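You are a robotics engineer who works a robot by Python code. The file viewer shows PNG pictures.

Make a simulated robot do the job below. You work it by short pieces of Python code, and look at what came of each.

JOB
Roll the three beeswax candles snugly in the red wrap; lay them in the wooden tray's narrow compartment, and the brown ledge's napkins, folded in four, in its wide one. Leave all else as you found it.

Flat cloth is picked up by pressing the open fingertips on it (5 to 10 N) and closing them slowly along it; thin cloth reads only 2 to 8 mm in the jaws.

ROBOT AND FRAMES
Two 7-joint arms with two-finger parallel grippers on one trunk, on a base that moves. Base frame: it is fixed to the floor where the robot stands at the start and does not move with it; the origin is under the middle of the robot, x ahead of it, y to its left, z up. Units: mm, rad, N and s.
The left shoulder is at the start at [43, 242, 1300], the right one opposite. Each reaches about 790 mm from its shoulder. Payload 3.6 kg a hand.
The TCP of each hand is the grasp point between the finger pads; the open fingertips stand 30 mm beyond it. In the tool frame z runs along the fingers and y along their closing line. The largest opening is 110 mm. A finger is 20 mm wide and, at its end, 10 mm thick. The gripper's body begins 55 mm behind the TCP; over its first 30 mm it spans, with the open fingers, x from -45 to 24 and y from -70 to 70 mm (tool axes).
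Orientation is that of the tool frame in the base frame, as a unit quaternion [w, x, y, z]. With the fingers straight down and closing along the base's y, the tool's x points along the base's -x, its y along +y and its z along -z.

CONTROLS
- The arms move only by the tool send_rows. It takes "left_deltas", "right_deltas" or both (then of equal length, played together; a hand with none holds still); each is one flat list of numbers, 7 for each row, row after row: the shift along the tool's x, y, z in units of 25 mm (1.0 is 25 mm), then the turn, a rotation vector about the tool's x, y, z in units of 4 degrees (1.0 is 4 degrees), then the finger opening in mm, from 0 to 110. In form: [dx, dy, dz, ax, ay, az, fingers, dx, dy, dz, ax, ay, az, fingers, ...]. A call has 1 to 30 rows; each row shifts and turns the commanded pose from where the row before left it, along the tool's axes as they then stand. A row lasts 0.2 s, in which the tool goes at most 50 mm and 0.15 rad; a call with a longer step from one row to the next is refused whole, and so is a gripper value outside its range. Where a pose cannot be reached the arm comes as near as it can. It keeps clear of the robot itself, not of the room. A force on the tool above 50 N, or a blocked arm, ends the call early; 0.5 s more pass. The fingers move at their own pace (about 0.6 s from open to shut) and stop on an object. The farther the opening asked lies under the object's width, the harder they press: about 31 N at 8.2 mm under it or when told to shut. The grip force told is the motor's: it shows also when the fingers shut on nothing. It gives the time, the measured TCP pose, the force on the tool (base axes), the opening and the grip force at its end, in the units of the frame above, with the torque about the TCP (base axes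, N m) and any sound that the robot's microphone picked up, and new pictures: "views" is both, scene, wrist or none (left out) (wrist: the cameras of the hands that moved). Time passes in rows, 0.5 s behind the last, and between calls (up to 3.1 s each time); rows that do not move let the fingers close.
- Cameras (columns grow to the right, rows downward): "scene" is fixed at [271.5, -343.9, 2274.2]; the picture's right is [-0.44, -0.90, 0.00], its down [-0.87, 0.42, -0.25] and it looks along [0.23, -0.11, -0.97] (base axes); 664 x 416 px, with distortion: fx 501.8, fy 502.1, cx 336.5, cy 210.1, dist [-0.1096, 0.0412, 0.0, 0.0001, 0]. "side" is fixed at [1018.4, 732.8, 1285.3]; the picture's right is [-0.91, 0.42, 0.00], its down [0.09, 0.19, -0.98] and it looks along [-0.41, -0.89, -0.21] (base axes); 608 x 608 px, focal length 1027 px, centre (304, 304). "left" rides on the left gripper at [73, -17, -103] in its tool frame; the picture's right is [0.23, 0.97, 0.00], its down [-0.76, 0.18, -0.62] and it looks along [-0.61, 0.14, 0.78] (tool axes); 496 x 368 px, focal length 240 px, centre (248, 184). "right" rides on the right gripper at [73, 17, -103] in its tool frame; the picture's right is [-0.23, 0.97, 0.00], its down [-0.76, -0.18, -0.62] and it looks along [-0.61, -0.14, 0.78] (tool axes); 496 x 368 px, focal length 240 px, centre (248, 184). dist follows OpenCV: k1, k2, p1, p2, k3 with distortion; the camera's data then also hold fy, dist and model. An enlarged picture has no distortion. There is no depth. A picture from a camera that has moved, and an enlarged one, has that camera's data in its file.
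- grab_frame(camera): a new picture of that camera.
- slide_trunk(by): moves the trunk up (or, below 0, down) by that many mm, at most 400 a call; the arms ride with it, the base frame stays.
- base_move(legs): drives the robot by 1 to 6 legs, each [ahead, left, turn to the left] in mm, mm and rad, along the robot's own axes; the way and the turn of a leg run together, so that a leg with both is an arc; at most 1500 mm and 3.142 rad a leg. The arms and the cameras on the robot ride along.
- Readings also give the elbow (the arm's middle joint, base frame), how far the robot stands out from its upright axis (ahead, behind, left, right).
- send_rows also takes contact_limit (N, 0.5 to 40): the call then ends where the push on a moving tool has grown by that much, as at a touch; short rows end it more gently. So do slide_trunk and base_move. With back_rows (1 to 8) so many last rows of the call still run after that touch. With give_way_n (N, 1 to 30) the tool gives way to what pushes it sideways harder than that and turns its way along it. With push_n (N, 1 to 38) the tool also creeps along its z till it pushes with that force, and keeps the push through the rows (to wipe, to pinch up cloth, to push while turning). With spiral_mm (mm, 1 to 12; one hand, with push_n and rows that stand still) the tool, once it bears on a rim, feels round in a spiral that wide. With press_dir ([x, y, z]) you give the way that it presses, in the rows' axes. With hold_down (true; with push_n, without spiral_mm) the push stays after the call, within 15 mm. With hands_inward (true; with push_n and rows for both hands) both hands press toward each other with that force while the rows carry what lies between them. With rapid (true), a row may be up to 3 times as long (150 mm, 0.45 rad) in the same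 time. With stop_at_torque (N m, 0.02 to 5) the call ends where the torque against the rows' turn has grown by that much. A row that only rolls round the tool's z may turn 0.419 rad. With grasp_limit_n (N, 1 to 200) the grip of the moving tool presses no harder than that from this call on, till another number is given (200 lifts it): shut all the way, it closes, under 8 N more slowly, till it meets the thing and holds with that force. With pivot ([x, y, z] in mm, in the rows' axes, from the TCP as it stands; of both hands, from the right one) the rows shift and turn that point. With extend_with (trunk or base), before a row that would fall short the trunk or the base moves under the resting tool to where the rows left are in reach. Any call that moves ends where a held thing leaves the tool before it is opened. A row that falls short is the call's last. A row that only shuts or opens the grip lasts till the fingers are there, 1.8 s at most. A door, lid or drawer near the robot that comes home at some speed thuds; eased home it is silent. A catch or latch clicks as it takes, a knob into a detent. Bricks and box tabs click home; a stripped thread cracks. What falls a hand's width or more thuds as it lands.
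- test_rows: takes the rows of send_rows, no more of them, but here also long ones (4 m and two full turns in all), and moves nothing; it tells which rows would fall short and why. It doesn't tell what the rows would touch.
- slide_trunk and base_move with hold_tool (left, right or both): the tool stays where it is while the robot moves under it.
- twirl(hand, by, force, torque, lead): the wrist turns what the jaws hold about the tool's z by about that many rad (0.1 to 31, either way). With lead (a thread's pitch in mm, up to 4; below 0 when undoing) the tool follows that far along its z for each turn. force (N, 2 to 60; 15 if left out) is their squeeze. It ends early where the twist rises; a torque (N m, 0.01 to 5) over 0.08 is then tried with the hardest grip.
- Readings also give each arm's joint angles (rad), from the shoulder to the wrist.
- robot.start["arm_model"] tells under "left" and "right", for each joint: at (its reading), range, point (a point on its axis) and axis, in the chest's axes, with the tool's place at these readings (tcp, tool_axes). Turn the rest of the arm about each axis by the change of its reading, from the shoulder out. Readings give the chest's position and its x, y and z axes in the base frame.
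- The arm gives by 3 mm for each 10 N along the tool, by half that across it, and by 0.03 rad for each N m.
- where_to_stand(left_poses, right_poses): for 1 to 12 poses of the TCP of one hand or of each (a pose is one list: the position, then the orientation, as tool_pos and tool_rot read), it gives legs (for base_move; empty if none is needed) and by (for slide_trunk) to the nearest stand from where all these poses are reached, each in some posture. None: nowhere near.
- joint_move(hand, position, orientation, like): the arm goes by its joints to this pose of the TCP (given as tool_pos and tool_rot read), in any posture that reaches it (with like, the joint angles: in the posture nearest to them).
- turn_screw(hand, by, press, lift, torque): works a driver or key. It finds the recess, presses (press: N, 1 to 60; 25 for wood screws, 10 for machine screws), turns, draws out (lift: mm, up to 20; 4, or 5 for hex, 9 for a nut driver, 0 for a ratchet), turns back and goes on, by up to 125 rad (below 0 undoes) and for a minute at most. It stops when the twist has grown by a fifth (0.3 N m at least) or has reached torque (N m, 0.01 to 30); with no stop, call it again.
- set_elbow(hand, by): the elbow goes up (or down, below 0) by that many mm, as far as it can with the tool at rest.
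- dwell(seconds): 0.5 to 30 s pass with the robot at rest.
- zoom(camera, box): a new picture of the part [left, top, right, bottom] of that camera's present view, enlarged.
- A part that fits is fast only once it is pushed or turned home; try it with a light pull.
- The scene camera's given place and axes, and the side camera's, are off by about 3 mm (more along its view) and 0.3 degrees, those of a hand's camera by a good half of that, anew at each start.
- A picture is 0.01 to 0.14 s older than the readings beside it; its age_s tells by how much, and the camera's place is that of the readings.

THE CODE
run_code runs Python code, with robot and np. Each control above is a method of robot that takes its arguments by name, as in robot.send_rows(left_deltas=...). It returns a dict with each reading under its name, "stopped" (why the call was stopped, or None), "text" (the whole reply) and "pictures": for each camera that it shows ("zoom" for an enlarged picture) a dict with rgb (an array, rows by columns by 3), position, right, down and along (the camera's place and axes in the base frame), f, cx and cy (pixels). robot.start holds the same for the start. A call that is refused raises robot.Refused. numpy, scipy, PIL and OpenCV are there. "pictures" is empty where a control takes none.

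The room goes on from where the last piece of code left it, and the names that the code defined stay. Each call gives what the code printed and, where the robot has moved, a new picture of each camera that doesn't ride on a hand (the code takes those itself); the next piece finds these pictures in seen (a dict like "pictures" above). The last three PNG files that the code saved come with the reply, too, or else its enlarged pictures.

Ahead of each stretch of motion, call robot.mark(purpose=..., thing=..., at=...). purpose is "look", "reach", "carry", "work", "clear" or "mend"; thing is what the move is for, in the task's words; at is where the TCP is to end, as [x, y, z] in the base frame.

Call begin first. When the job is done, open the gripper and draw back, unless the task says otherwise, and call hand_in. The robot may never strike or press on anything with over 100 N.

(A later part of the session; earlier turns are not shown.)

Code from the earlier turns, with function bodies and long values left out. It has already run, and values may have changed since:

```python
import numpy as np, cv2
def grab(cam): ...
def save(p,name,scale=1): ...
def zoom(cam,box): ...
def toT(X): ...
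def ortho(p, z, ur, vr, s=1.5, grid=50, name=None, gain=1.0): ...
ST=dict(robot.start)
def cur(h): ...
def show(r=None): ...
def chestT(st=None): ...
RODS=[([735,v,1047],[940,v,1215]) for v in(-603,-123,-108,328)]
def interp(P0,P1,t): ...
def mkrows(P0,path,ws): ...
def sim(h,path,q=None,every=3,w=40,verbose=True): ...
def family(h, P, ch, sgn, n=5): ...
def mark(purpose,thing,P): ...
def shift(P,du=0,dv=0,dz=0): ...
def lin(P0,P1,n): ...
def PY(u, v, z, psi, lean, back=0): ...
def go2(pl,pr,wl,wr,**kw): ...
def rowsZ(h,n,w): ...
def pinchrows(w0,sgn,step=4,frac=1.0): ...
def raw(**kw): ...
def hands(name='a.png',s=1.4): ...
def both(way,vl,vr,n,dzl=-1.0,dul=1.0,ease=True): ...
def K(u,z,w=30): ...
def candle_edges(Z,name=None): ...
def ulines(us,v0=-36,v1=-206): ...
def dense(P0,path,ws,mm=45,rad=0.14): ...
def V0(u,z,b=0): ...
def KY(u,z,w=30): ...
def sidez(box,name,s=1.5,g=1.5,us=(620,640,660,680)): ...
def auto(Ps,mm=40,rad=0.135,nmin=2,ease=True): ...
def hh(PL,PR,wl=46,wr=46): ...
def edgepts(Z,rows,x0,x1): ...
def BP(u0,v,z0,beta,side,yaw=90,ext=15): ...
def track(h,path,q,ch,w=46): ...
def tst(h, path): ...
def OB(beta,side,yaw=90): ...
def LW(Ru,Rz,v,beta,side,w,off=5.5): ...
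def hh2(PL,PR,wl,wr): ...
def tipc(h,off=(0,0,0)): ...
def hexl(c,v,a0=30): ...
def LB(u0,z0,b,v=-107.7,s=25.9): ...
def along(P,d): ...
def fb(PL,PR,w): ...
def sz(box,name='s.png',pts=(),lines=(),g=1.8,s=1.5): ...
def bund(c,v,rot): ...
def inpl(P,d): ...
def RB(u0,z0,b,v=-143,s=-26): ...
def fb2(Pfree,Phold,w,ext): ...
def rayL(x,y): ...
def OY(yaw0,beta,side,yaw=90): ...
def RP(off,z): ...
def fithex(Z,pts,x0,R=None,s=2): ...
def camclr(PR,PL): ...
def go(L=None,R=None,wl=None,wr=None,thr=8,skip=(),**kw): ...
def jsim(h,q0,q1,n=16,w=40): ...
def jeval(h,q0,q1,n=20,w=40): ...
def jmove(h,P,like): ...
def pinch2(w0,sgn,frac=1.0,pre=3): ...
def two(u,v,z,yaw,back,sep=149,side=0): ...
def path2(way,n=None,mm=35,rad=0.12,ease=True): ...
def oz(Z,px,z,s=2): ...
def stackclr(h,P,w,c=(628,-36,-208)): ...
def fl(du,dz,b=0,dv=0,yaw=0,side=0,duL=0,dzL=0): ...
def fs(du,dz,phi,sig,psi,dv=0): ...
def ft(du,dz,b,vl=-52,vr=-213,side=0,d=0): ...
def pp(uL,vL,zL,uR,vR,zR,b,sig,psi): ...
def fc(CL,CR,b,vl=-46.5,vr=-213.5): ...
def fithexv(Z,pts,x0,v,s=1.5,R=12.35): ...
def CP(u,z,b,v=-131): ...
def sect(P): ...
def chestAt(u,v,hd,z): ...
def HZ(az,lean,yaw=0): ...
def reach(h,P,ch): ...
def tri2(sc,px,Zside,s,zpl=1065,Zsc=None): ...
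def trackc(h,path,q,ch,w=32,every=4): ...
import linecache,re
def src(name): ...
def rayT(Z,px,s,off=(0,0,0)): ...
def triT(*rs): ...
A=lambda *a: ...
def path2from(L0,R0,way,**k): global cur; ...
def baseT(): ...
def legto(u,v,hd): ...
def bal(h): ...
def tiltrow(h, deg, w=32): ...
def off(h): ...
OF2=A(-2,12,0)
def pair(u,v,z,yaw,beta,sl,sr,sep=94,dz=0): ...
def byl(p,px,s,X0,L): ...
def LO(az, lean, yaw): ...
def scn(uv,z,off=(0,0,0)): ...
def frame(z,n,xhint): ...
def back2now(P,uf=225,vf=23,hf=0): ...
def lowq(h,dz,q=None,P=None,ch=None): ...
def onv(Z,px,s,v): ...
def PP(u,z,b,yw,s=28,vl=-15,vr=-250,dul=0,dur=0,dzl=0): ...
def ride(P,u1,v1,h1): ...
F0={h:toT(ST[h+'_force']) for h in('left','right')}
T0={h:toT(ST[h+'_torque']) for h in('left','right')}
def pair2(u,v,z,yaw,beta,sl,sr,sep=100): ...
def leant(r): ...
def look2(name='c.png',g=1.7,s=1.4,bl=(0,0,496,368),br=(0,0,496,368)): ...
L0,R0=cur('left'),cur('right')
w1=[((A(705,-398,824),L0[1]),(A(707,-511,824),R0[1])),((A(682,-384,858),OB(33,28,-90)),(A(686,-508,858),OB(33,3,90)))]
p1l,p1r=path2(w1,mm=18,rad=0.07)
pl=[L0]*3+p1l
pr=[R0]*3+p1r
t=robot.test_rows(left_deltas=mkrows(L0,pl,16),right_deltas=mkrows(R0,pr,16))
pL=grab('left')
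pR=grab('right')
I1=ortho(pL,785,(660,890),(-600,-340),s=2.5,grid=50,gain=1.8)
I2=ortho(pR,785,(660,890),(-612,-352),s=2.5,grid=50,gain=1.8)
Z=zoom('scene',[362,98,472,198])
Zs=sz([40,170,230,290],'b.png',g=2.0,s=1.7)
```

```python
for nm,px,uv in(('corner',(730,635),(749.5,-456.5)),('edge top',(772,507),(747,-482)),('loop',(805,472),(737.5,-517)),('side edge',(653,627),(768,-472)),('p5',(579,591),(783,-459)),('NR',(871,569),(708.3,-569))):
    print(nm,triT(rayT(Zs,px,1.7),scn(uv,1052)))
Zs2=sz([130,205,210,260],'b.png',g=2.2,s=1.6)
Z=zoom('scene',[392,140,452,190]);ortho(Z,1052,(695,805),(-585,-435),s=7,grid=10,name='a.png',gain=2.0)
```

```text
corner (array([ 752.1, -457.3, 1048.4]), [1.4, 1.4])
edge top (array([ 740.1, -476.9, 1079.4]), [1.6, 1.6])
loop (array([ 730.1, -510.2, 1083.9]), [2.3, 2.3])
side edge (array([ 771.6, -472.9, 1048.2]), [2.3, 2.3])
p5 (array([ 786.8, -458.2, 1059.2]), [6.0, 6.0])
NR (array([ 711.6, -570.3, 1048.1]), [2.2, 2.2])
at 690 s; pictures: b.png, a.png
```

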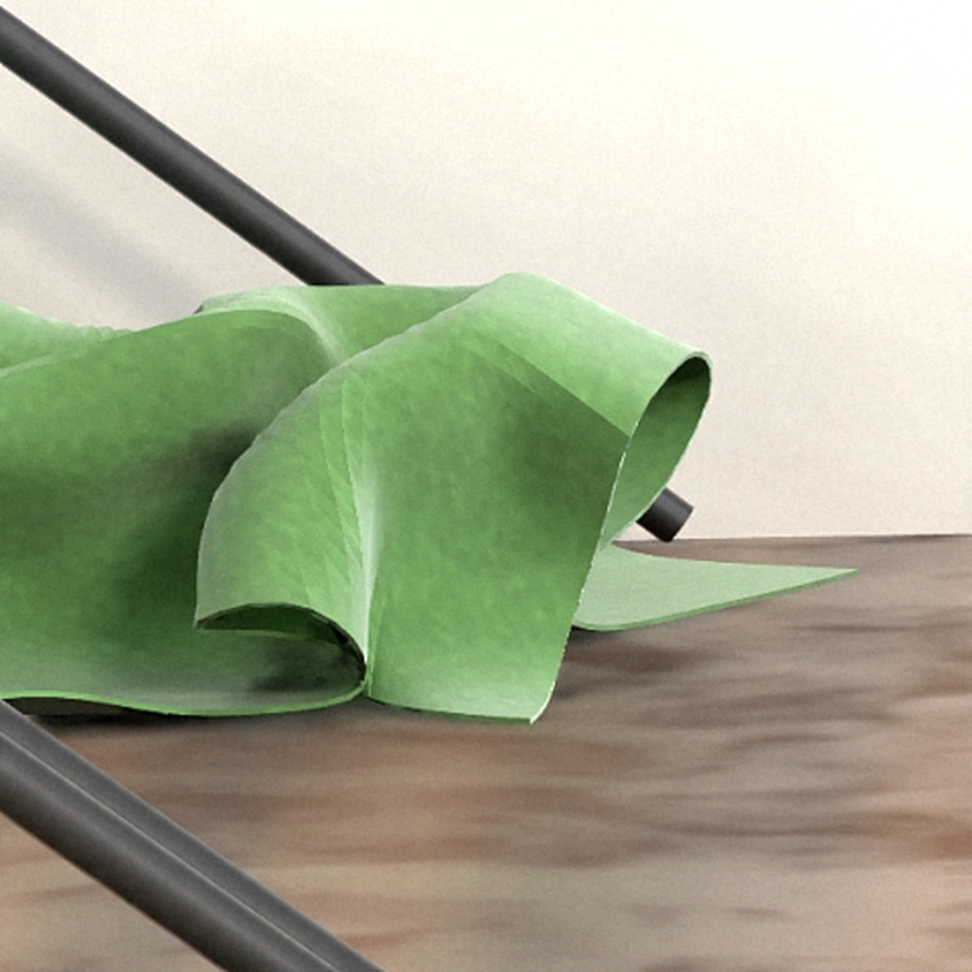

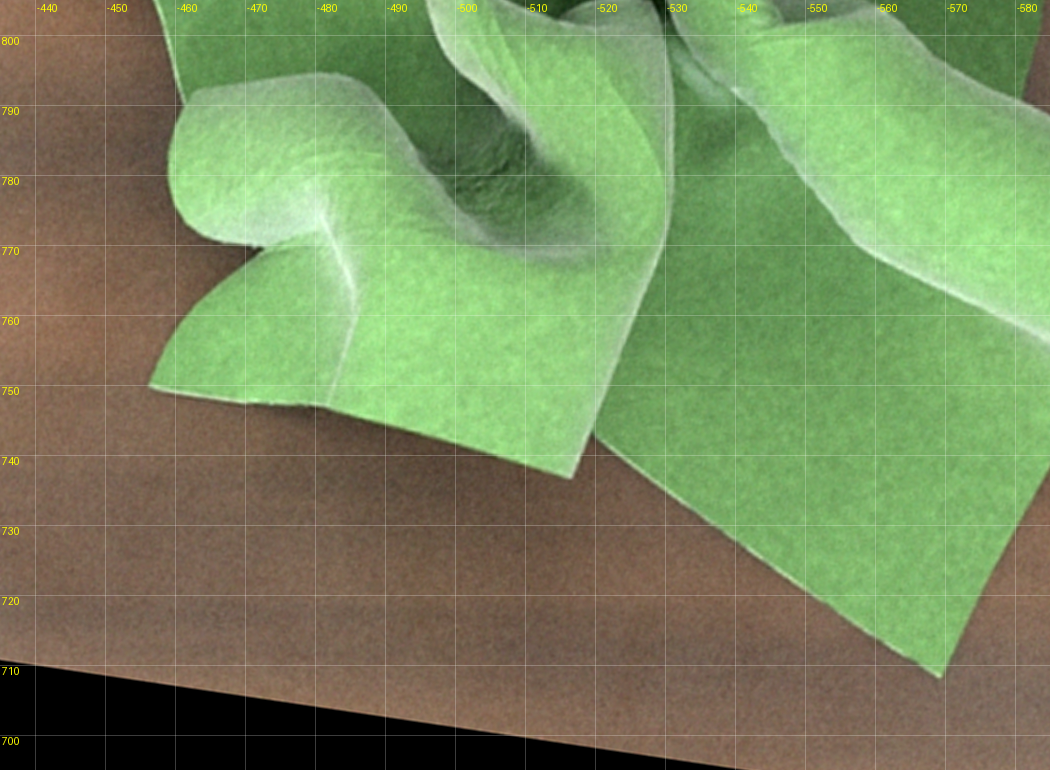

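```python
print(src('src'))
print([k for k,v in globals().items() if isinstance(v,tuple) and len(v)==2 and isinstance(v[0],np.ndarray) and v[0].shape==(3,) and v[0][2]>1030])
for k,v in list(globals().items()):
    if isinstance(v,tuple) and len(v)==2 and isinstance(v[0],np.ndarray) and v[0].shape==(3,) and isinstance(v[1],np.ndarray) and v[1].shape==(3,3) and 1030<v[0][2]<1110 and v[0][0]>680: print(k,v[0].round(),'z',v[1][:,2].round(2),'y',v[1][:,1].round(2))
```

```text
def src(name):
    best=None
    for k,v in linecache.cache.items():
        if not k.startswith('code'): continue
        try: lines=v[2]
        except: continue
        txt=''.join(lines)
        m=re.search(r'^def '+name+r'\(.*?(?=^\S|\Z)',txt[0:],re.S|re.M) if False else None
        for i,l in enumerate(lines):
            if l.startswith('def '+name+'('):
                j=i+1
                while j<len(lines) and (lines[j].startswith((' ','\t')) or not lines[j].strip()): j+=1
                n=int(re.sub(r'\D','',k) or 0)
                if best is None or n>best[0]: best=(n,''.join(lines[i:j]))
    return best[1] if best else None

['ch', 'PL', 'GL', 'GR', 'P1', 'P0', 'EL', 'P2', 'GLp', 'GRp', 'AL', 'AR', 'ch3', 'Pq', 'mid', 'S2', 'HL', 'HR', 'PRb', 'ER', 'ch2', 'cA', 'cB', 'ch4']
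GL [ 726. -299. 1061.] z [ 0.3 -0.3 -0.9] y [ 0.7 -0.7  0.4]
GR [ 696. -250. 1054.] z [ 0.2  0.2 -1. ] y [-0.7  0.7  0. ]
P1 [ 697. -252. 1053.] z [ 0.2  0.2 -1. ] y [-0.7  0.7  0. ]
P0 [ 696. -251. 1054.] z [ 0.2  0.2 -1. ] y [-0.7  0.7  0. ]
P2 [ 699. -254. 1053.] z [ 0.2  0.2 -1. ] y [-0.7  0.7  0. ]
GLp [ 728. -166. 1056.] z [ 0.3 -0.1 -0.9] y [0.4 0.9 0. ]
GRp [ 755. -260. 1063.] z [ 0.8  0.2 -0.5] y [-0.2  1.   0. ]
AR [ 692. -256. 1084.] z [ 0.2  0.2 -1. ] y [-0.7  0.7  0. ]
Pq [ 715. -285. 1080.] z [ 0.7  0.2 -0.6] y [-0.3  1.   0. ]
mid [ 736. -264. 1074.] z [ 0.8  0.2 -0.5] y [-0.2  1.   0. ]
at 690 s; pictures: none, as the robot has not moved
```

```python
cells=sorted([(int(re.sub(r'\D','',k) or 0),''.join(v[2])) for k,v in linecache.cache.items() if k.startswith('code')])
idx=[n for n,t in cells if 'pink' in t]
print(idx[:40])
for n,t in cells:
    if idx[0]<=n<=idx[0]+16 and ('go(' in t or 'raw(' in t): print('#####',n);print(t[:1100])
```

```text
[208, 213, 216, 219, 220, 221, 222, 224, 226, 227, 228, 232, 233, 234, 235, 236, 239, 241, 243, 245, 247, 250, 252, 254, 257, 260, 261, 262, 264, 265, 267, 268, 321, 334]
##### 213

mark('reach','pink napkin on the brown ledge',AL)
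r=robot.slide_trunk(by=100);show(r)
wl_[0]=cur('left');wr_[0]=cur('right')
pl=spline(wl_,18);pr=spline(wr_,18)
print(steps(mkrows(wl_[0],pl,0)),steps(mkrows(wr_[0],pr,0)))
r=go(L=pl,R=pr,wl=32,wr=list(np.linspace(68,26,18)))
hands('a.png')
sz([20,205,220,305],'b.png')

##### 216

GRp=(np.array([755,-260,1063.]),HZ(-12,60))
GLp=(np.array([744,-159,1056.]),HZ(35,22))
for Pq in((np.array([720,-275,1075.]),HZ(-12,54)),(np.array([715,-285,1080.]),HZ(-15,50))): print(hh2(GLp,Pq,24,3))
print(hh2(cur('left'),GRp,32,14))
mid=along(GRp,-22)
pr=spline([cur('right'),mid,GRp],7)
mark('reach','pink napkin, near-right corner',GRp)
r=go(R=pr,wr=[20,14,14,14,14,14,14],skip=('ledge',))
ZR2=zoom('right',[190,110,330,215]);ZR2['rgb']=np.clip(ZR2['rgb']*1.8,0,255).astype(np.uint8);overlay(ZR2,'a.png',2,hands=())
ZL2=zoom('left',[120,100,220,175]);ZL2['rgb']=np.clip(ZL2['rgb']*1.6,0,255).astype(np.uint8);overlay(ZL2,'b.png',2,hands=())

##### 219

Rn=P0[1]@rv([0,0,1],np.radians(-20))
P1=(np.array([762.5,-257.5,1064.5]),Rn)
mark('reach','pink napkin, near-right corner',P1)
r=go(R=[interp(P0,(P0[0]+np.array([0,1,1.5]),Rn),.5),(P0[0]+np.array([2,1,1.5]),interp(P0,P1,.9)[1]),P1],wr=14,skip=('ledge',))
sz([135,225,205,295],'b.png',g=1.8,s=1.4)
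ZR2=zoom('right',[190,110,330,215]);ZR2['rgb']=np.clip(ZR2['rgb']*1.8,0,255).astype(np.uint8);overlay(ZR2,'a.png',2,hands=())

##### 220

mark('reach','pink napkin, near-right corner',cur('right'))
r=raw(right_deltas=[0,0,0,0,0,0,8.]+[0,0,0,0,0,0,0.]*2)
sz([135,225,205,295],'b.png',g=1.8,s=1.2)
ZR2=zoom('right',[190,110,330,215]);ZR2['rgb']=np.clip(ZR2['rgb']*1.8,0,255).astype(np.uint8);overlay(ZR2,'a.png',1.6,hands=())

##### 221

PR1=(np.array([722,-288,1085.]),HZ(-12,52,15))
PL1=(np.array([727,-147,1068.]),HZ(35,24))
print(hh2(PL1,PR1,24,2),hh2(GLp,PR1,24,2))
pr=spline([cur('right'),PR1],6);pl=spline([cur('left'),PL1],6)
mark('reach','pink napkin, near-left corner',PL1)
r=go(L=pl,R=pr,wl=24,wr=0,skip=('ledge',))
ZL=zoom('left',[150,95,330,230]);ZR=zoom('right',[200,60,400,210])
for Zx,n in((ZL,'a.png'),(ZR,'b.png')):
    Zx['rgb']=np.clip(Zx['rgb']*1.5,0,255).astype(np.uint8)
    overlay(Zx,n,1.8,hands=())
ortho(grab('left'),1049,(700,800),(-210,-110),s=8,grid=10,name='c.png',gain=1.4)

##### 222

PR2=(np.array([737,-335,1104.]),HZ(-12,45,10))
mark('work','spread the pink napkin',PR2)
r=go(R=spline([cur('right'),PR2],6),wr=0,skip=('ledge',))
ZL=zoom('left',[150,95,330,230]);ZR=zoom('right',[200,60,460,255])
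for Zx,n in((ZL,'a.png'),(ZR,'b.png')):
    Zx['rgb']=np.clip(Zx['rgb']*1.5,0,255).astype(np.uint8)
    overlay(Zx,n,1.8,hands=())
ortho(grab('left'),1049,(700,800),(-210,-110),s=8,grid=10,name='c.png',gain=1.4)

##### 224

GLp=(np.array([727.8,-166.1,1055.8]),HZ(24,18))
pl=spline([cur('left'),(np.array([727.3,-156,1058.]),HZ(26,19)),GLp],4)
mark('reach','pink napkin, near-left corner',GLp)
r=go(L=pl,wl=24,skip=('ledge',))
b=np.radians(18)
r=raw(left_deltas=pinch2(24,0,pre=4),push_n=8,press_dir=[float(np.sin(b)),0,float(np.cos(b))])
print(r['left_torque'] if 'left_torque' in r else [k for k in r])
ZL=zoom('left',[170,90,330,210]);ZL['rgb']=np.clip(ZL['rgb']*1.5,0,255).astype(np.uint8);overlay(ZL,'a.png',1.8,hands=())
sz([120,215,240,315],'b.png',g=1.8,s=1.3)
at 690 s; pictures: none, as the robot has not moved
```

```python
cT,AxT=chestT();print(cT,baseT())
def chrel(du,dv,dh,z):
    b=baseT();u0_,v0_,h0_=200,-50,-21
    cA=chestAt(u0_,v0_,h0_,cT[2]);cB=chestAt(u0_+du,v0_+dv,h0_+dh,z)
    return (cT+cB[0]-cA[0],AxT@cA[1].T@cB[1])
e1=A(0.8,-0.6,0);ed=A(-0.6,-0.8,0);C=A(750-3,-457+12,0)
GG=(C+12*e1+10*ed+A(0,0,1060),HZ(37,68));print(GG[0])
PRE=along(GG,-35)
L1=(A(612,-352,912),OB(42,26,-80));R1=(A(615,-490,912),OB(38,3,90))
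a0,b0=path2([((A(648,-368,890),OB(38,27,-86)),(A(650,-500,890),OB(36,3,90))),(L1,R1)],mm=30)
ql0=trackc('left',a0,np.array(ST['left_joint angles']),chestT(),w=20,every=0);qr0=trackc('right',b0,np.array(ST['right_joint angles']),chestT(),w=20,every=3)
for du,dv,dh,z in((0,0,0,1300),(20,0,0,1300),(20,-15,0,1290)):
    ch=chrel(du,dv,dh,z);dz=z-cT[2];print('---',du,dv,dh,z,ch[0].round())
    La=shift(L1,du,dv,dz);Ra=shift(R1,du,dv,dz)
    ql=ql0;qr=qr0
    way=[((A(640,-372,1060),OY(-25,55,10,-35)),(A(615,-500,1075),OY(10,30,0,70))),(PRE,(A(625,-520,1120),OY(20,25,0,30)))]
    a,b=path2from(La,Ra,way,mm=35,rad=0.13);print(len(a),min(hh2(x,y,26,24)[0] for x,y in zip(a,b)))
    ql=trackc('left',a+lin(PRE,GG,3),ql,ch,w=26,every=5);trackc('right',b,qr,ch,w=24,every=5)
```

```text
[ 250.   -67.8 1200.5] (np.float64(200.84947109481965), np.float64(-46.12840730971766), np.float64(-20.84546805327824))
[ 750.6 -460.2 1060. ]
left min [('ledge', (43, 'h24', 0)), ('roll', (83, 'h9', 0)), ('tray', (93, 'h9', 0))]
0 [ 672. -505.  871.] e0 elb [ 266. -537. 1011.] [0.76, 0.72, -0.67, 1.7, 1.15, -1.43, -0.9]
3 [ 615. -490.  912.] e0 elb [ 209. -562. 1028.] [0.63, 0.91, -0.6, 2.04, 1.16, -1.45, -0.73]
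right min [('wallR', (18, 'a9', 3)), ('ledge', (39, 'h8', 0)), ('frame', (41, 'a11', 1))]
--- 0 0 0 1300 [ 225.  -58. 1300.]
10 46
0 [ 614. -353. 1020.] e0 elb [ 502.   21. 1077.] [0.78, -0.14, -1.16, 1.6, 0.48, -1.79, 0.64]
5 [ 660. -387. 1066.] e0 elb [ 497.    3. 1086.] [0.79, -0.2, -1.04, 1.48, 0.24, -1.54, 0.99]
10 [ 733. -447. 1069.] e0 elb [ 502.  -44. 1135.] [0.96, -0.35, -1.01, 0.94, -0.05, -1.05, 1.31]
12 [ 751. -460. 1060.] e0 elb [ 513.  -59. 1172.] [1.12, -0.38, -1.23, 0.72, 0.05, -0.93, 1.47]
left min [('ledge', (25, 'h21', 12)), ('bluenap', (126, 'a12', 12)), ('rod', (166, 'h7', 12))]
0 [ 615. -491. 1022.] e0 elb [ 210. -552. 1134.] [0.66, 0.86, -0.63, 1.92, 1.24, -1.48, -0.76]
5 [ 616. -505. 1092.] e0 elb [ 248. -567. 1182.] [0.95, 0.86, -0.65, 1.75, 1.74, -1.8, -0.42]
9 [ 625. -520. 1120.] e0 elb [ 271. -568. 1208.] [1.11, 0.83, -0.72, 1.59, 1.9, -1.92, -0.07]
right min [('frame', (7, 'a11', 9)), ('wallR', (12, 'a9', 6)), ('ledge', (110, 'h7', 0))]
--- 20 0 0 1300 [ 245.  -58. 1300.]
10 46
0 [ 632. -353. 1020.] e0 elb [ 521.   21. 1077.] [0.78, -0.14, -1.16, 1.6, 0.48, -1.8, 0.64]
5 [ 654. -387. 1066.] e0 elb [ 505.    1. 1078.] [0.75, -0.22, -1.07, 1.53, 0.21, -1.6, 1.02]
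10 [ 733. -447. 1069.] e0 elb [ 516.  -41. 1126.] [0.93, -0.35, -1.04, 1.01, -0.05, -1.12, 1.34]
12 [ 751. -460. 1060.] e0 elb [ 525.  -55. 1154.] [1.04, -0.38, -1.14, 0.82, -0.01, -1.01, 1.43]
left min [('ledge', (25, 'h21', 12)), ('bluenap', (115, 'a11', 12)), ('rod', (163, 'a12', 12))]
0 [ 631. -491. 1022.] e0 elb [ 225. -554. 1135.] [0.65, 0.87, -0.63, 1.94, 1.24, -1.48, -0.75]
5 [ 615. -505. 1092.] e0 elb [ 247. -574. 1185.] [0.91, 0.93, -0.64, 1.83, 1.76, -1.78, -0.4]
9 [ 625. -520. 1120.] e0 elb [ 271. -576. 1209.] [1.08, 0.9, -0.71, 1.67, 1.93, -1.9, -0.05]
right min [('frame', (1, 'a11', 9)), ('wallR', (4, 'a9', 6)), ('ledge', (99, 'h27', 0))]
--- 20 -15 0 1290 [ 248.  -74. 1290.]
10 46
0 [ 632. -367. 1012.] e0 elb [ 521.    5. 1065.] [0.78, -0.14, -1.15, 1.61, 0.48, -1.81, 0.64]
5 [ 654. -383. 1066.] e0 elb [ 507.   -2. 1059.] [0.73, -0.19, -1.04, 1.64, 0.24, -1.67, 1.0]
10 [ 733. -447. 1069.] e0 elb [ 522.  -43. 1104.] [0.9, -0.3, -1.01, 1.15, -0.02, -1.19, 1.3]
12 [ 751. -460. 1060.] e0 elb [ 525.  -56. 1121.] [0.96, -0.33, -1.02, 0.99, -0.04, -1.08, 1.32]
left min [('ledge', (25, 'h21', 12)), ('bluenap', (110, 'a11', 12)), ('rod', (154, 'a12', 12))]
0 [ 631. -503. 1014.] e0 elb [ 227. -570. 1125.] [0.66, 0.88, -0.62, 1.96, 1.24, -1.49, -0.74]
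5 [ 615. -502. 1093.] e0 elb [ 255. -590. 1177.] [0.94, 0.92, -0.65, 1.89, 1.78, -1.82, -0.32]
9 [ 625. -520. 1120.] e0 elb [ 276. -592. 1202.] [1.11, 0.9, -0.72, 1.73, 1.95, -1.93, 0.02]
right min [('wallR', (-12, 'a9', 7)), ('frame', (-11, 'a11', 9)), ('ledge', (94, 'h7', 0))]
at 690 s; pictures: none, as the robot has not moved
```

```python
L1=(A(612,-352,912),OB(44,24,-76));R1=(A(612,-497,908),OB(38,0,86))
a0,b0=path2([((A(648,-368,890),OB(38,27,-86)),(A(650,-502,888),OB(36,2,89))),(L1,R1)],mm=30)
for dz in(-35,-50):
    q=lowq('right',dz);print(dz,q.round(2))
    qr0=trackc('right',b0,q,chestT(),w=20,every=3)
print(hh2(GG,shift(R1,0,0,100),26,16),hh2(PRE,shift(R1,0,0,100),26,16))
```

```text
-35 [ 0.7  0.5 -0.4  1.6  1.1 -1.6 -1. ]
0 [ 673. -506.  870.] e0 elb [ 271. -500.  974.] [0.64, 0.56, -0.42, 1.69, 1.1, -1.59, -1.0]
3 [ 612. -497.  908.] e0 elb [ 207. -522.  978.] [0.46, 0.71, -0.28, 2.0, 1.22, -1.61, -0.86]
right min [('wallR', (33, 'h3', 0)), ('ledge', (39, 'h8', 0)), ('frame', (63, 'a12', 2))]
-50 [ 0.6  0.4 -0.3  1.6  1.  -1.6 -1.1]
0 [ 673. -506.  870.] e0 elb [ 277. -478.  958.] [0.6, 0.46, -0.3, 1.69, 1.06, -1.67, -1.06]
3 [ 612. -497.  908.] e0 elb [ 217. -494.  954.] [0.42, 0.58, -0.17, 2.0, 1.22, -1.73, -0.92]
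right min [('wallR', (33, 'h3', 0)), ('ledge', (39, 'h8', 0)), ('frame', (78, 'a13', 3))]
(29, 8, 7) (30, 7, 7)
at 690 s; pictures: none, as the robot has not moved
```

```python
mark('clear','beige napkin',R1)
r=robot.set_elbow(hand='right',by=-45);show(r);print(leant(r))
if r['stopped'] is None:
    pl,pr=path2([((A(648,-368,890),OB(38,27,-86)),(A(650,-502,888),OB(36,2,89))),(L1,R1)],mm=30)
    t=robot.test_rows(left_deltas=mkrows(cur('left'),pl,20),right_deltas=mkrows(cur('right'),pr,20));print(t['text'][:300])
    r=go(L=pl,R=pr,wl=20,wr=20,thr=25)
    if r is not None and r['stopped'] is None and toT(ST['left_elbow'])[0]<590:
        mark('reach','green napkin',shift(L1,0,0,100))
        r=robot.slide_trunk(by=100);show(r);print(leant(r),chestT()[0])
hands('c.png')
```

```text
stopped: None t 691.4
l tip [ 682.3 -383.9  858.7] yaw/back/side [-107.1   28.7   32.5] w 16.2 gf 0.1 F [-0.  -0.5  0. ] elb [ 550.    7. 1000.] q [0.97, -0.12, -1.18, 1.28, 0.6, -1.42, 0.29]
r tip [ 685.7 -508.6  857.9] yaw/back/side [88.2 33.2  3.4] w 15.8 gf 0.0 F [0.3 0.4 0.1] elb [ 287. -483.  966.] q [0.65, 0.48, -0.38, 1.61, 1.05, -1.6, -1.07]
[]
every row is in reach
stopped: None t 692.7
l tip [ 612.8 -351.9  912.2] yaw/back/side [-97.4  39.5  31.7] w 20.2 gf 0.0 F [ 0.2 -0.4  0. ] elb [498.   9. 959.] q [0.75, -0.18, -1.16, 1.64, 0.4, -1.9, 0.66]
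r tip [ 612.2 -496.1  908.1] yaw/back/side [85.5 37.9  0.3] w 19.8 gf 0.1 F [0.6 0.1 0.1] elb [ 213. -505.  964.] q [0.44, 0.64, -0.22, 2.01, 1.22, -1.69, -0.88]
["left joints allow a turn about the tool's z of: [4.712, -0.524]", "right joints allow a turn about the tool's z of: [3.84, -2.269]", 'stops so far: 2']
left err [0.8 0.1 0.2] [('ledge', (88, 'h23')), ('tray', (140, 'h9')), ('roll', (141, 'h9'))]
right err [0.2 0.9 0.1] [('wallR', (38, 'h3')), ('frame', (73, 'a13')), ('ledge', (83, 'h7'))]
stopped: None t 694.5
l tip [ 612.5 -352.1 1010.6] yaw/back/side [-97.2  39.4  31.6] w 20.2 gf 0.1 F [ 0.1 -0.6  0.3] elb [ 493.   15. 1075.] q [0.77, -0.17, -1.17, 1.56, 0.44, -1.83, 0.67]
r tip [ 612.9 -497.1 1006.8] yaw/back/side [85.8 37.9  0.4] w 19.8 gf 0.0 F [0.5 0.3 0.4] elb [ 198. -560. 1144.] q [0.66, 0.92, -0.69, 1.9, 1.23, -1.32, -0.78]
[] [ 226.6  -58.8 1300.5]
at 694 s; pictures: scene, side, c.png
```

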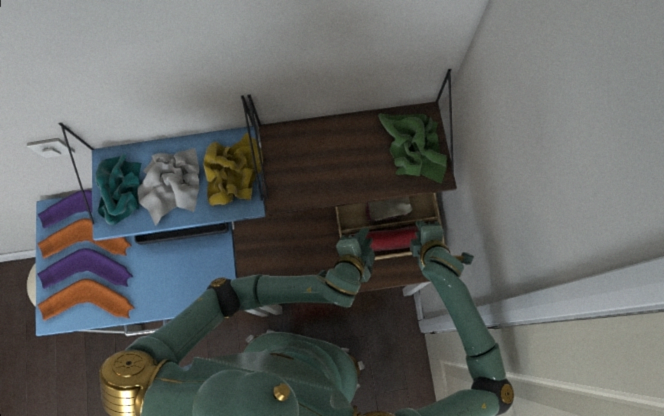

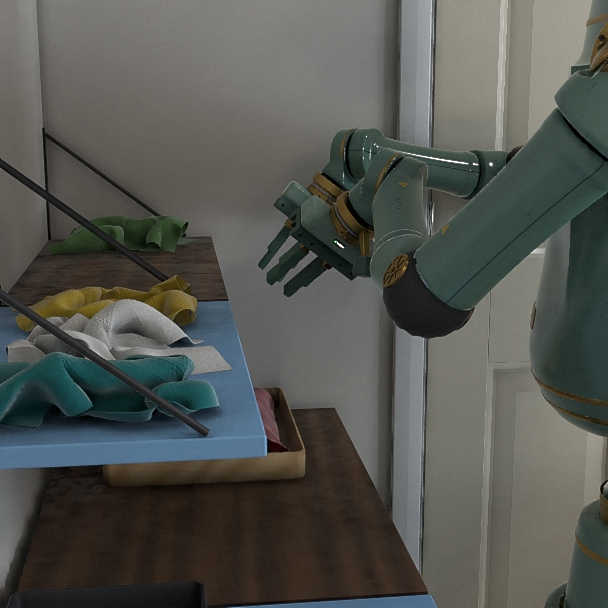

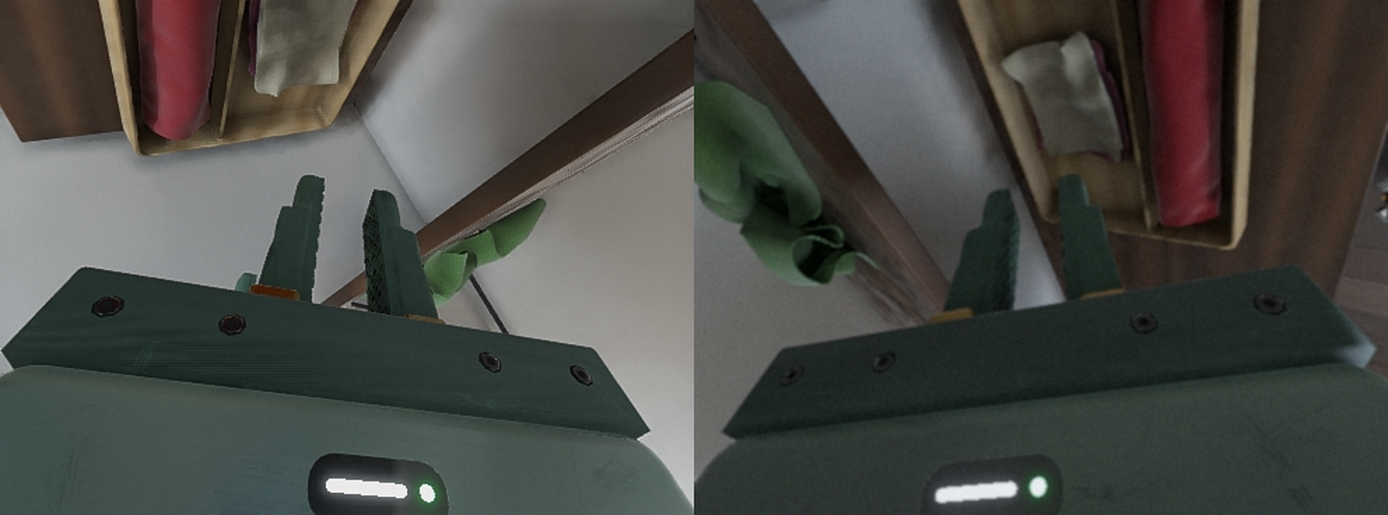

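```python
pl=auto([cur('left'),(A(645,-378,1064),OY(-27,58,8,-32)),PRE],mm=30,rad=0.12);print(len(pl),min(hh2(x,cur('right'),26,20)[0] for x in pl))
ql=sim('left',pl,w=26,every=4)
t=robot.test_rows(left_deltas=mkrows(cur('left'),pl+lin(PRE,GG,3),26));print(t['text'][:300])
if 'every row' in t['text']:
    mark('reach','green napkin, near-left corner',GG)
    r=go(L=pl,wl=26,thr=14)
    Z=zoom('scene',[372,135,452,200]);ortho(Z,1062,(680,805),(-545,-385),s=6,grid=10,name='a.png',gain=2.0)
    Zs=sz([130,190,250,280],'b.png',g=2.2,s=1.6)
    hands('c.png')
```

```text
10 29
0 [ 615. -354. 1020.] e0 elb [ 494.   14. 1075.] [0.77, -0.17, -1.15, 1.57, 0.43, -1.82, 0.7] [('ledge', (100, 'h25')), ('bluenap', (153, 'a9'))]
4 [ 647. -380. 1065.] e0 elb [ 497.    6. 1083.] [0.79, -0.19, -1.08, 1.53, 0.26, -1.62, 0.94] [('ledge', (94, 'h25')), ('bluenap', (150, 'a9'))]
8 [ 713. -431. 1073.] e0 elb [ 503.  -27. 1116.] [0.91, -0.29, -1.02, 1.14, 0.01, -1.19, 1.25] [('ledge', (45, 'h25')), ('bluenap', (132, 'a12'))]
9 [ 725. -441. 1073.] e0 elb [ 503.  -36. 1126.] [0.94, -0.32, -1.02, 1.04, -0.03, -1.11, 1.31] [('ledge', (38, 'h25')), ('bluenap', (131, 'a12'))]
left min [('ledge', (38, 'h25', 9)), ('bluenap', (131, 'a12', 9)), ('rod', (176, 'a12', 9)), ('wallR', (187, 'h7', 9))]
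every row is in reach
stopped: None t 697.0
l tip [ 724.  -440.8 1074.1] yaw/back/side [-63.4  47.7  56.2] w 26.2 gf 0.0 F [-0.  -0.6  0. ] elb [ 500.  -36. 1124.] q [0.92, -0.33, -1.0, 1.04, -0.04, -1.11, 1.29]
r tip [ 612.1 -496.  1008.1] yaw/back/side [85.8 38.   0.4] w 19.8 gf 0.0 F [0.3 0.5 0.3] elb [ 196. -560. 1144.] q [0.66, 0.92, -0.69, 1.91, 1.23, -1.33, -0.78]
["left joints allow a turn about the tool's z of: [5.236, -0.349]", 'stops so far: 2']
left err [-0.7 -0.2  1. ] [('ledge', (39, 'h25')), ('bluenap', (133, 'a12')), ('rod', (178, 'a12'))]
at 697 s; pictures: scene, side, a.png, b.png, c.png
```

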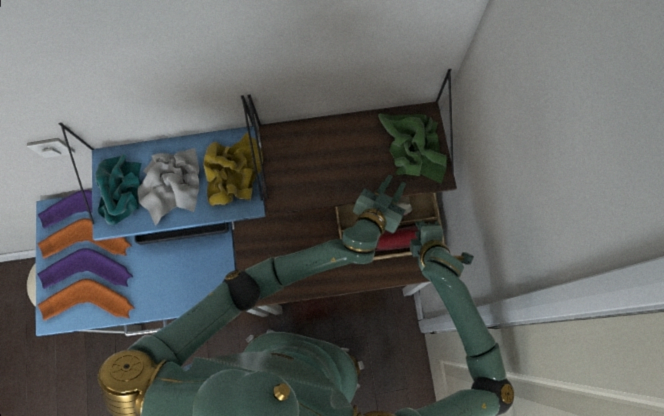

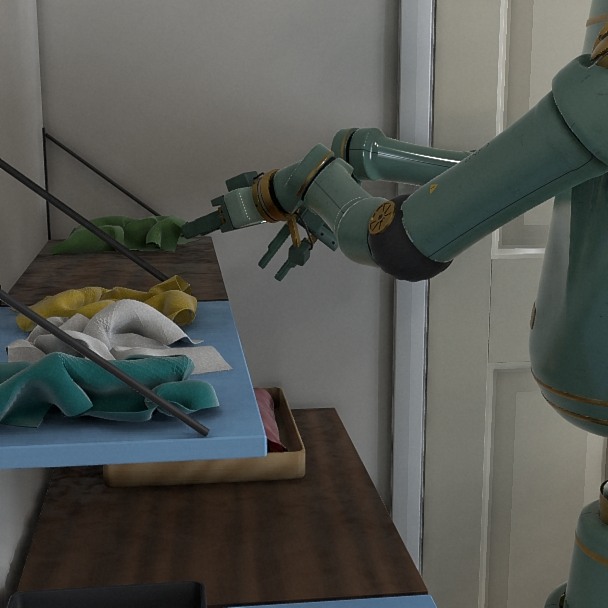

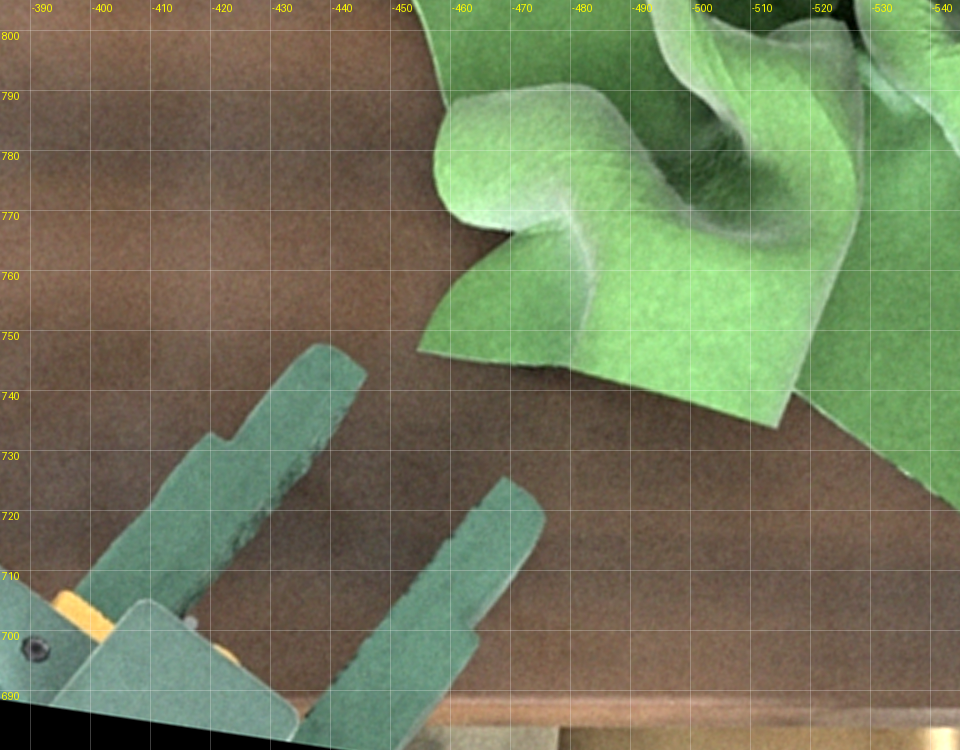

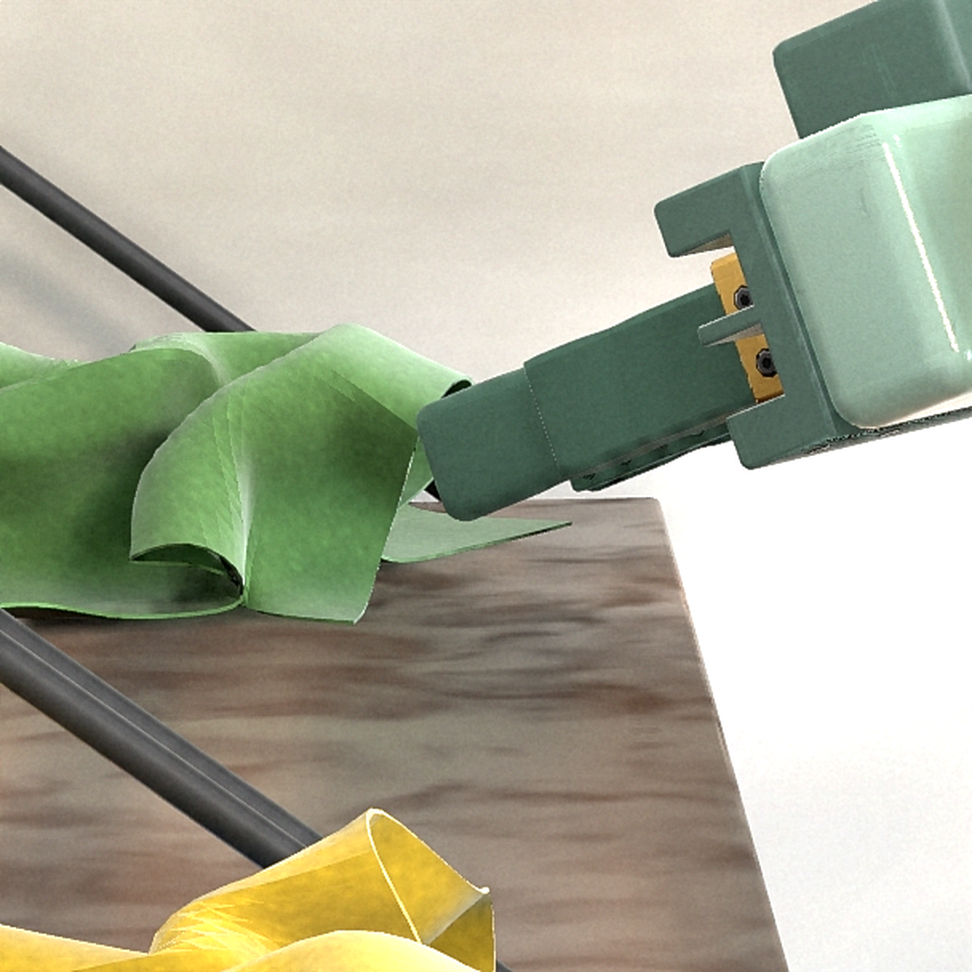

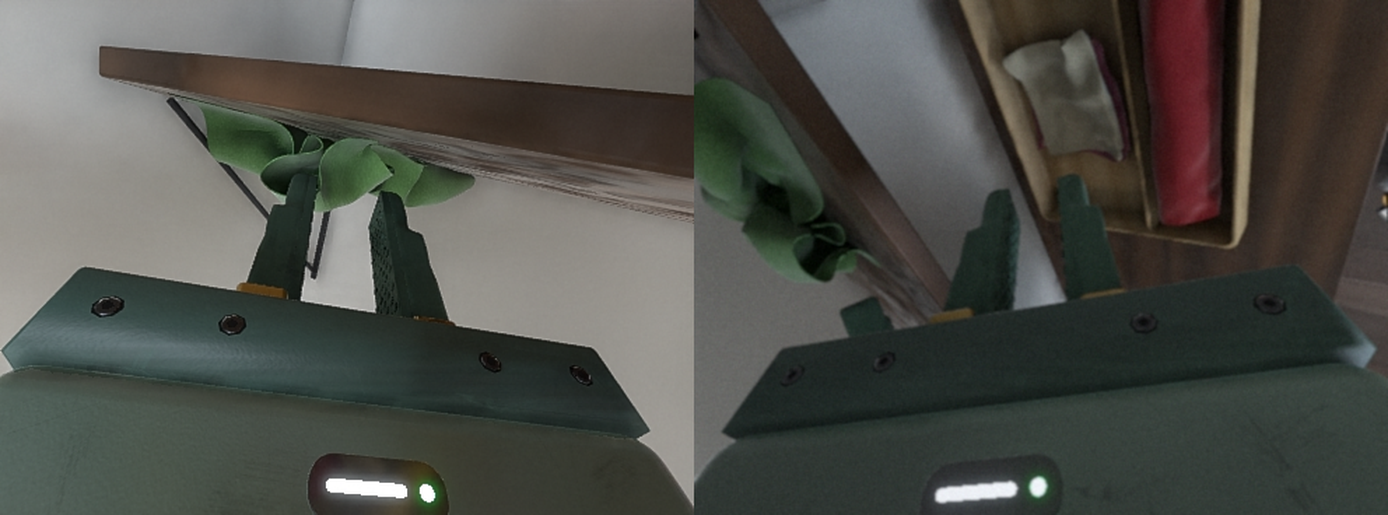

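```python
print(onv(Zs,(465,520),1.6,-434),onv(Zs,(357,622),1.6,-457))
C=A(750-0.6,-457+10.8,0)
GG=(C+12*e1+11.5*ed+A(0,0,1059.5),HZ(37,68));print(GG[0])
pl=auto([cur('left'),(GG[0]-24*e1+A(0,0,2),GG[1]),(GG[0]-12*e1,GG[1]),GG],mm=8,rad=0.1);print(len(pl))
r=go(L=pl,wl=28,thr=14,contact_limit=4)
Z=zoom('scene',[372,135,452,200]);ortho(Z,1062,(680,805),(-545,-385),s=6,grid=10,name='a.png',gain=2.0)
Zs=sz([130,205,210,265],'b.png',g=2.2,s=1.5)
look2('c.png',g=1.9,bl=(170,90,330,210),br=(30,120,190,240))
```

```text
[ 734.6 -434.  1070.2] [ 753.7 -457.  1048.9]
[ 752.1 -462.6 1059.5]
7
stopped: None t 699.2
l tip [ 752.1 -462.4 1060.3] yaw/back/side [-64.2  47.9  56.8] w 26.2 gf 0.0 F [ 0.1 -0.7  0. ] elb [ 503.  -64. 1165.] q [1.07, -0.41, -1.09, 0.69, -0.08, -0.89, 1.39]
r tip [ 612.  -496.1 1008.3] yaw/back/side [85.8 38.   0.4] w 19.8 gf 0.1 F [0.2 0.5 0.4] elb [ 197. -560. 1145.] q [0.66, 0.92, -0.69, 1.9, 1.22, -1.32, -0.78]
["left joints allow a turn about the tool's z of: [4.887, -1.571]", 'stops so far: 2']
left err [-0.   0.2  0.8] [('ledge', (24, 'h21')), ('bluenap', (131, 'a12')), ('rod', (164, 'h7'))]
at 699 s; pictures: scene, side, a.png, b.png, c.png
```

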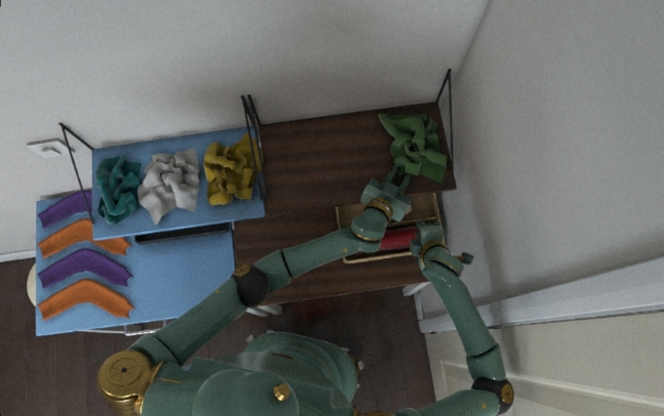

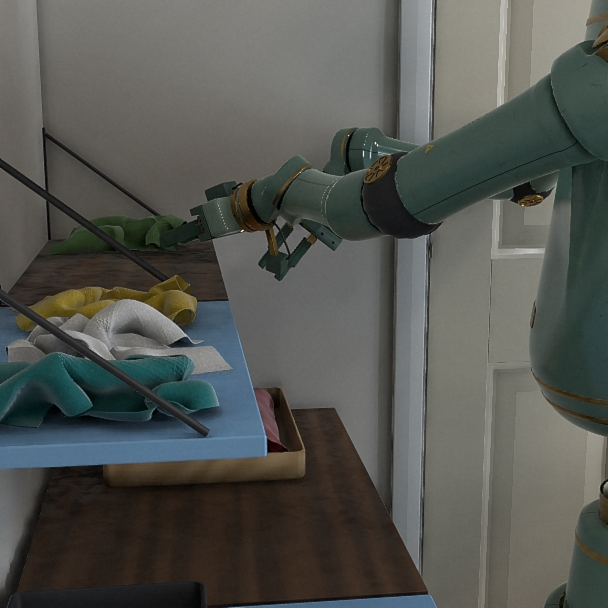

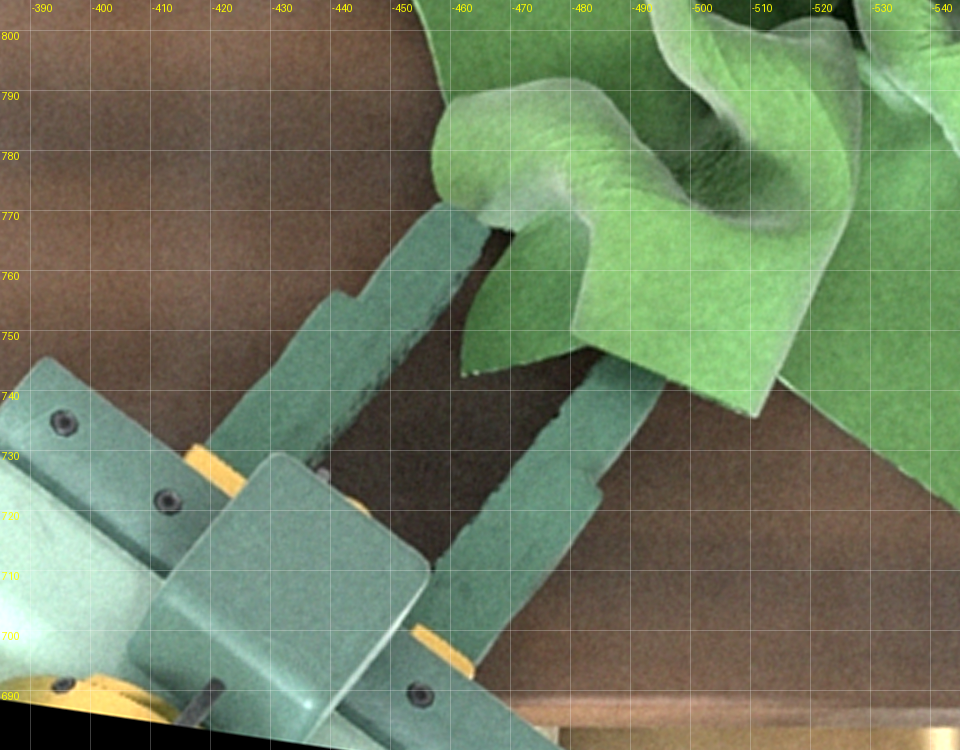

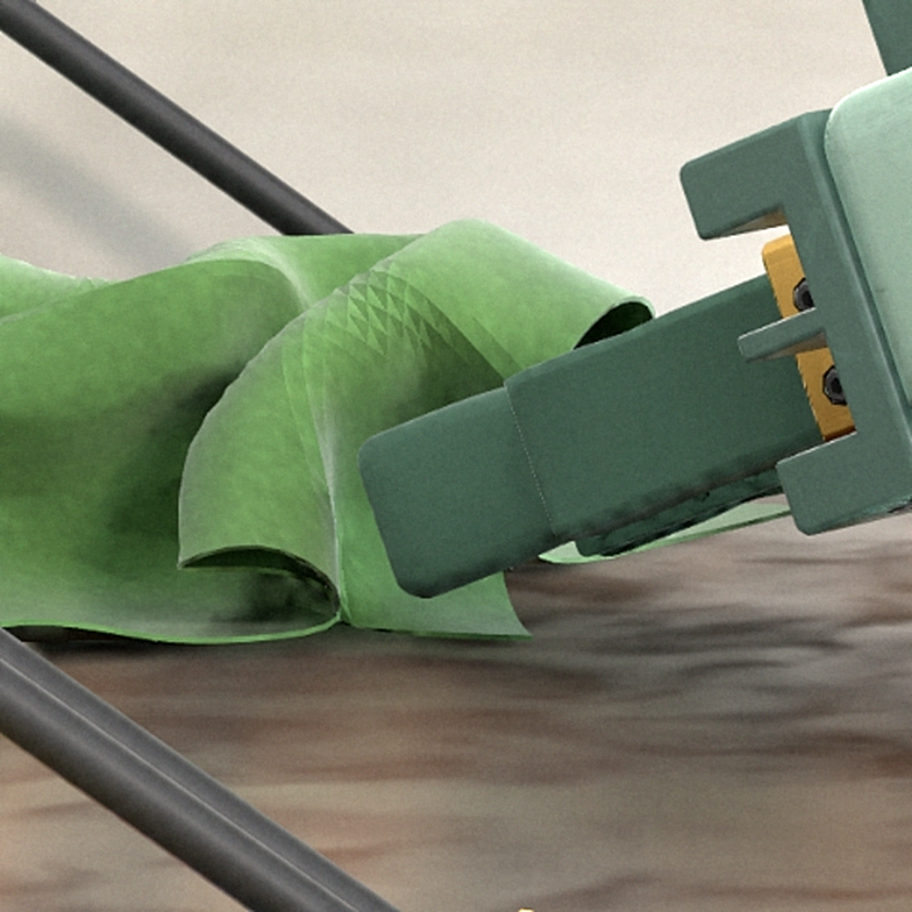

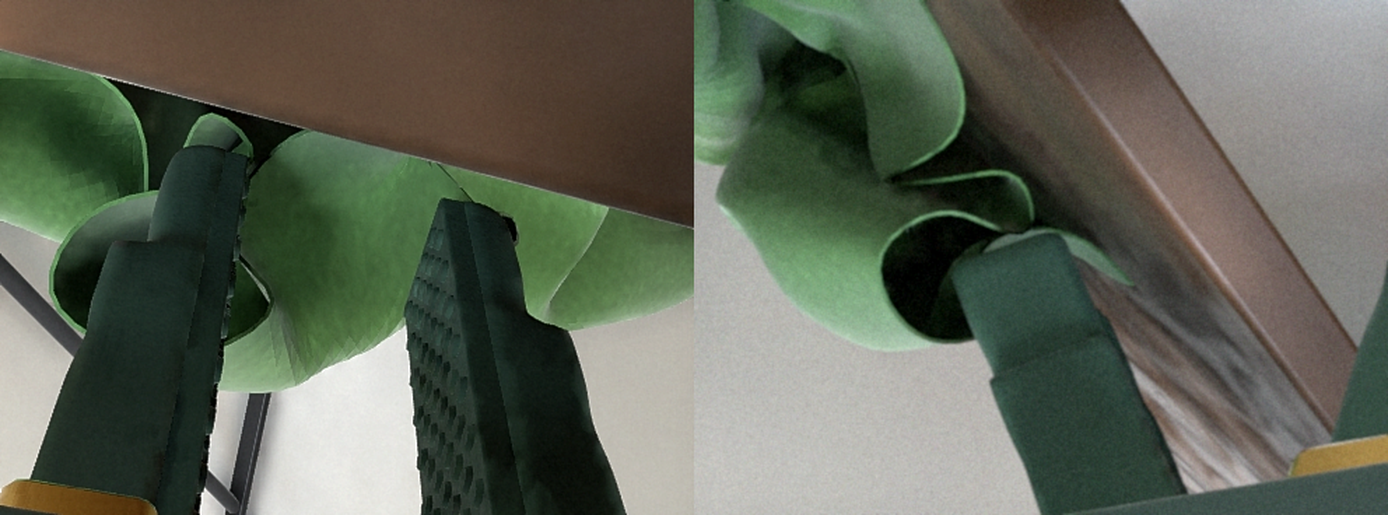

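```python
P0=cur('left');print(onv(Zs,(425,597),1.5,-458),onv(Zs,(528,635),1.5,-464))
F0['left']=toT(ST['left_force']);T0['left']=toT(ST['left_torque'])
Pd=(A(755,-464.5,1056.5),P0[1])
mark('reach','green napkin, near-left corner',Pd)
r=go(L=[shift(P0,-2,1.5,1.5),shift(P0,-2,1.5,1.5),shift(P0,-1,1,1),interp(P0,Pd,.6),Pd],wl=[14,3,3,3,3],thr=10)
if r is not None:
    b=np.radians(68)
    r=raw(left_deltas=[0.,0,0,0,0,0,3.]*5,push_n=5,press_dir=[float(np.sin(b)),0,float(np.cos(b))])
Z=zoom('scene',[372,135,452,200]);ortho(Z,1055,(680,805),(-545,-385),s=6,grid=10,name='a.png',gain=2.0)
Zs=sz([130,205,210,265],'b.png',g=2.2,s=1.3)
look2('c.png',g=1.9,bl=(170,90,330,210),br=(30,120,190,240))
```

```text
[ 763.2 -458.  1055.3] [ 750.5 -464.  1049.2]
stopped: None t 701.0
l tip [ 754.6 -463.8 1056.6] yaw/back/side [-64.   48.1  56.7] w 2.5 gf 0.0 F [-0.  -0.5 -0.1] elb [ 508.  -66. 1176.] q [1.13, -0.41, -1.22, 0.64, 0.01, -0.88, 1.48]
r tip [ 611.8 -495.8 1007.9] yaw/back/side [85.8 38.   0.4] w 19.8 gf 0.0 F [-0.1  0.8  0.6] elb [ 196. -560. 1144.] q [0.66, 0.92, -0.69, 1.91, 1.23, -1.33, -0.78]
["left joints allow a turn about the tool's z of: [4.887, -1.571]", 'stops so far: 2']
left err [-0.4  0.7  0.1] [('ledge', (20, 'h21')), ('bluenap', (130, 'a12')), ('rod', (160, 'h7'))]
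stopped: None t 702.4
l tip [ 754.6 -464.9 1054. ] yaw/back/side [-64.4  48.   56.9] w 2.5 gf 0.1 F [ 0.8 -1.2  5.3] elb [ 506.  -68. 1176.] q [1.13, -0.41, -1.22, 0.62, -0.0, -0.86, 1.48]
r tip [ 611.7 -495.9 1008.3] yaw/back/side [85.8 38.   0.4] w 19.8 gf 0.1 F [0.1 0.7 0.4] elb [ 196. -560. 1144.] q [0.66, 0.92, -0.69, 1.91, 1.23, -1.33, -0.78]
['stops so far: 2']
at 702 s; pictures: scene, side, a.png, b.png, c.png
```

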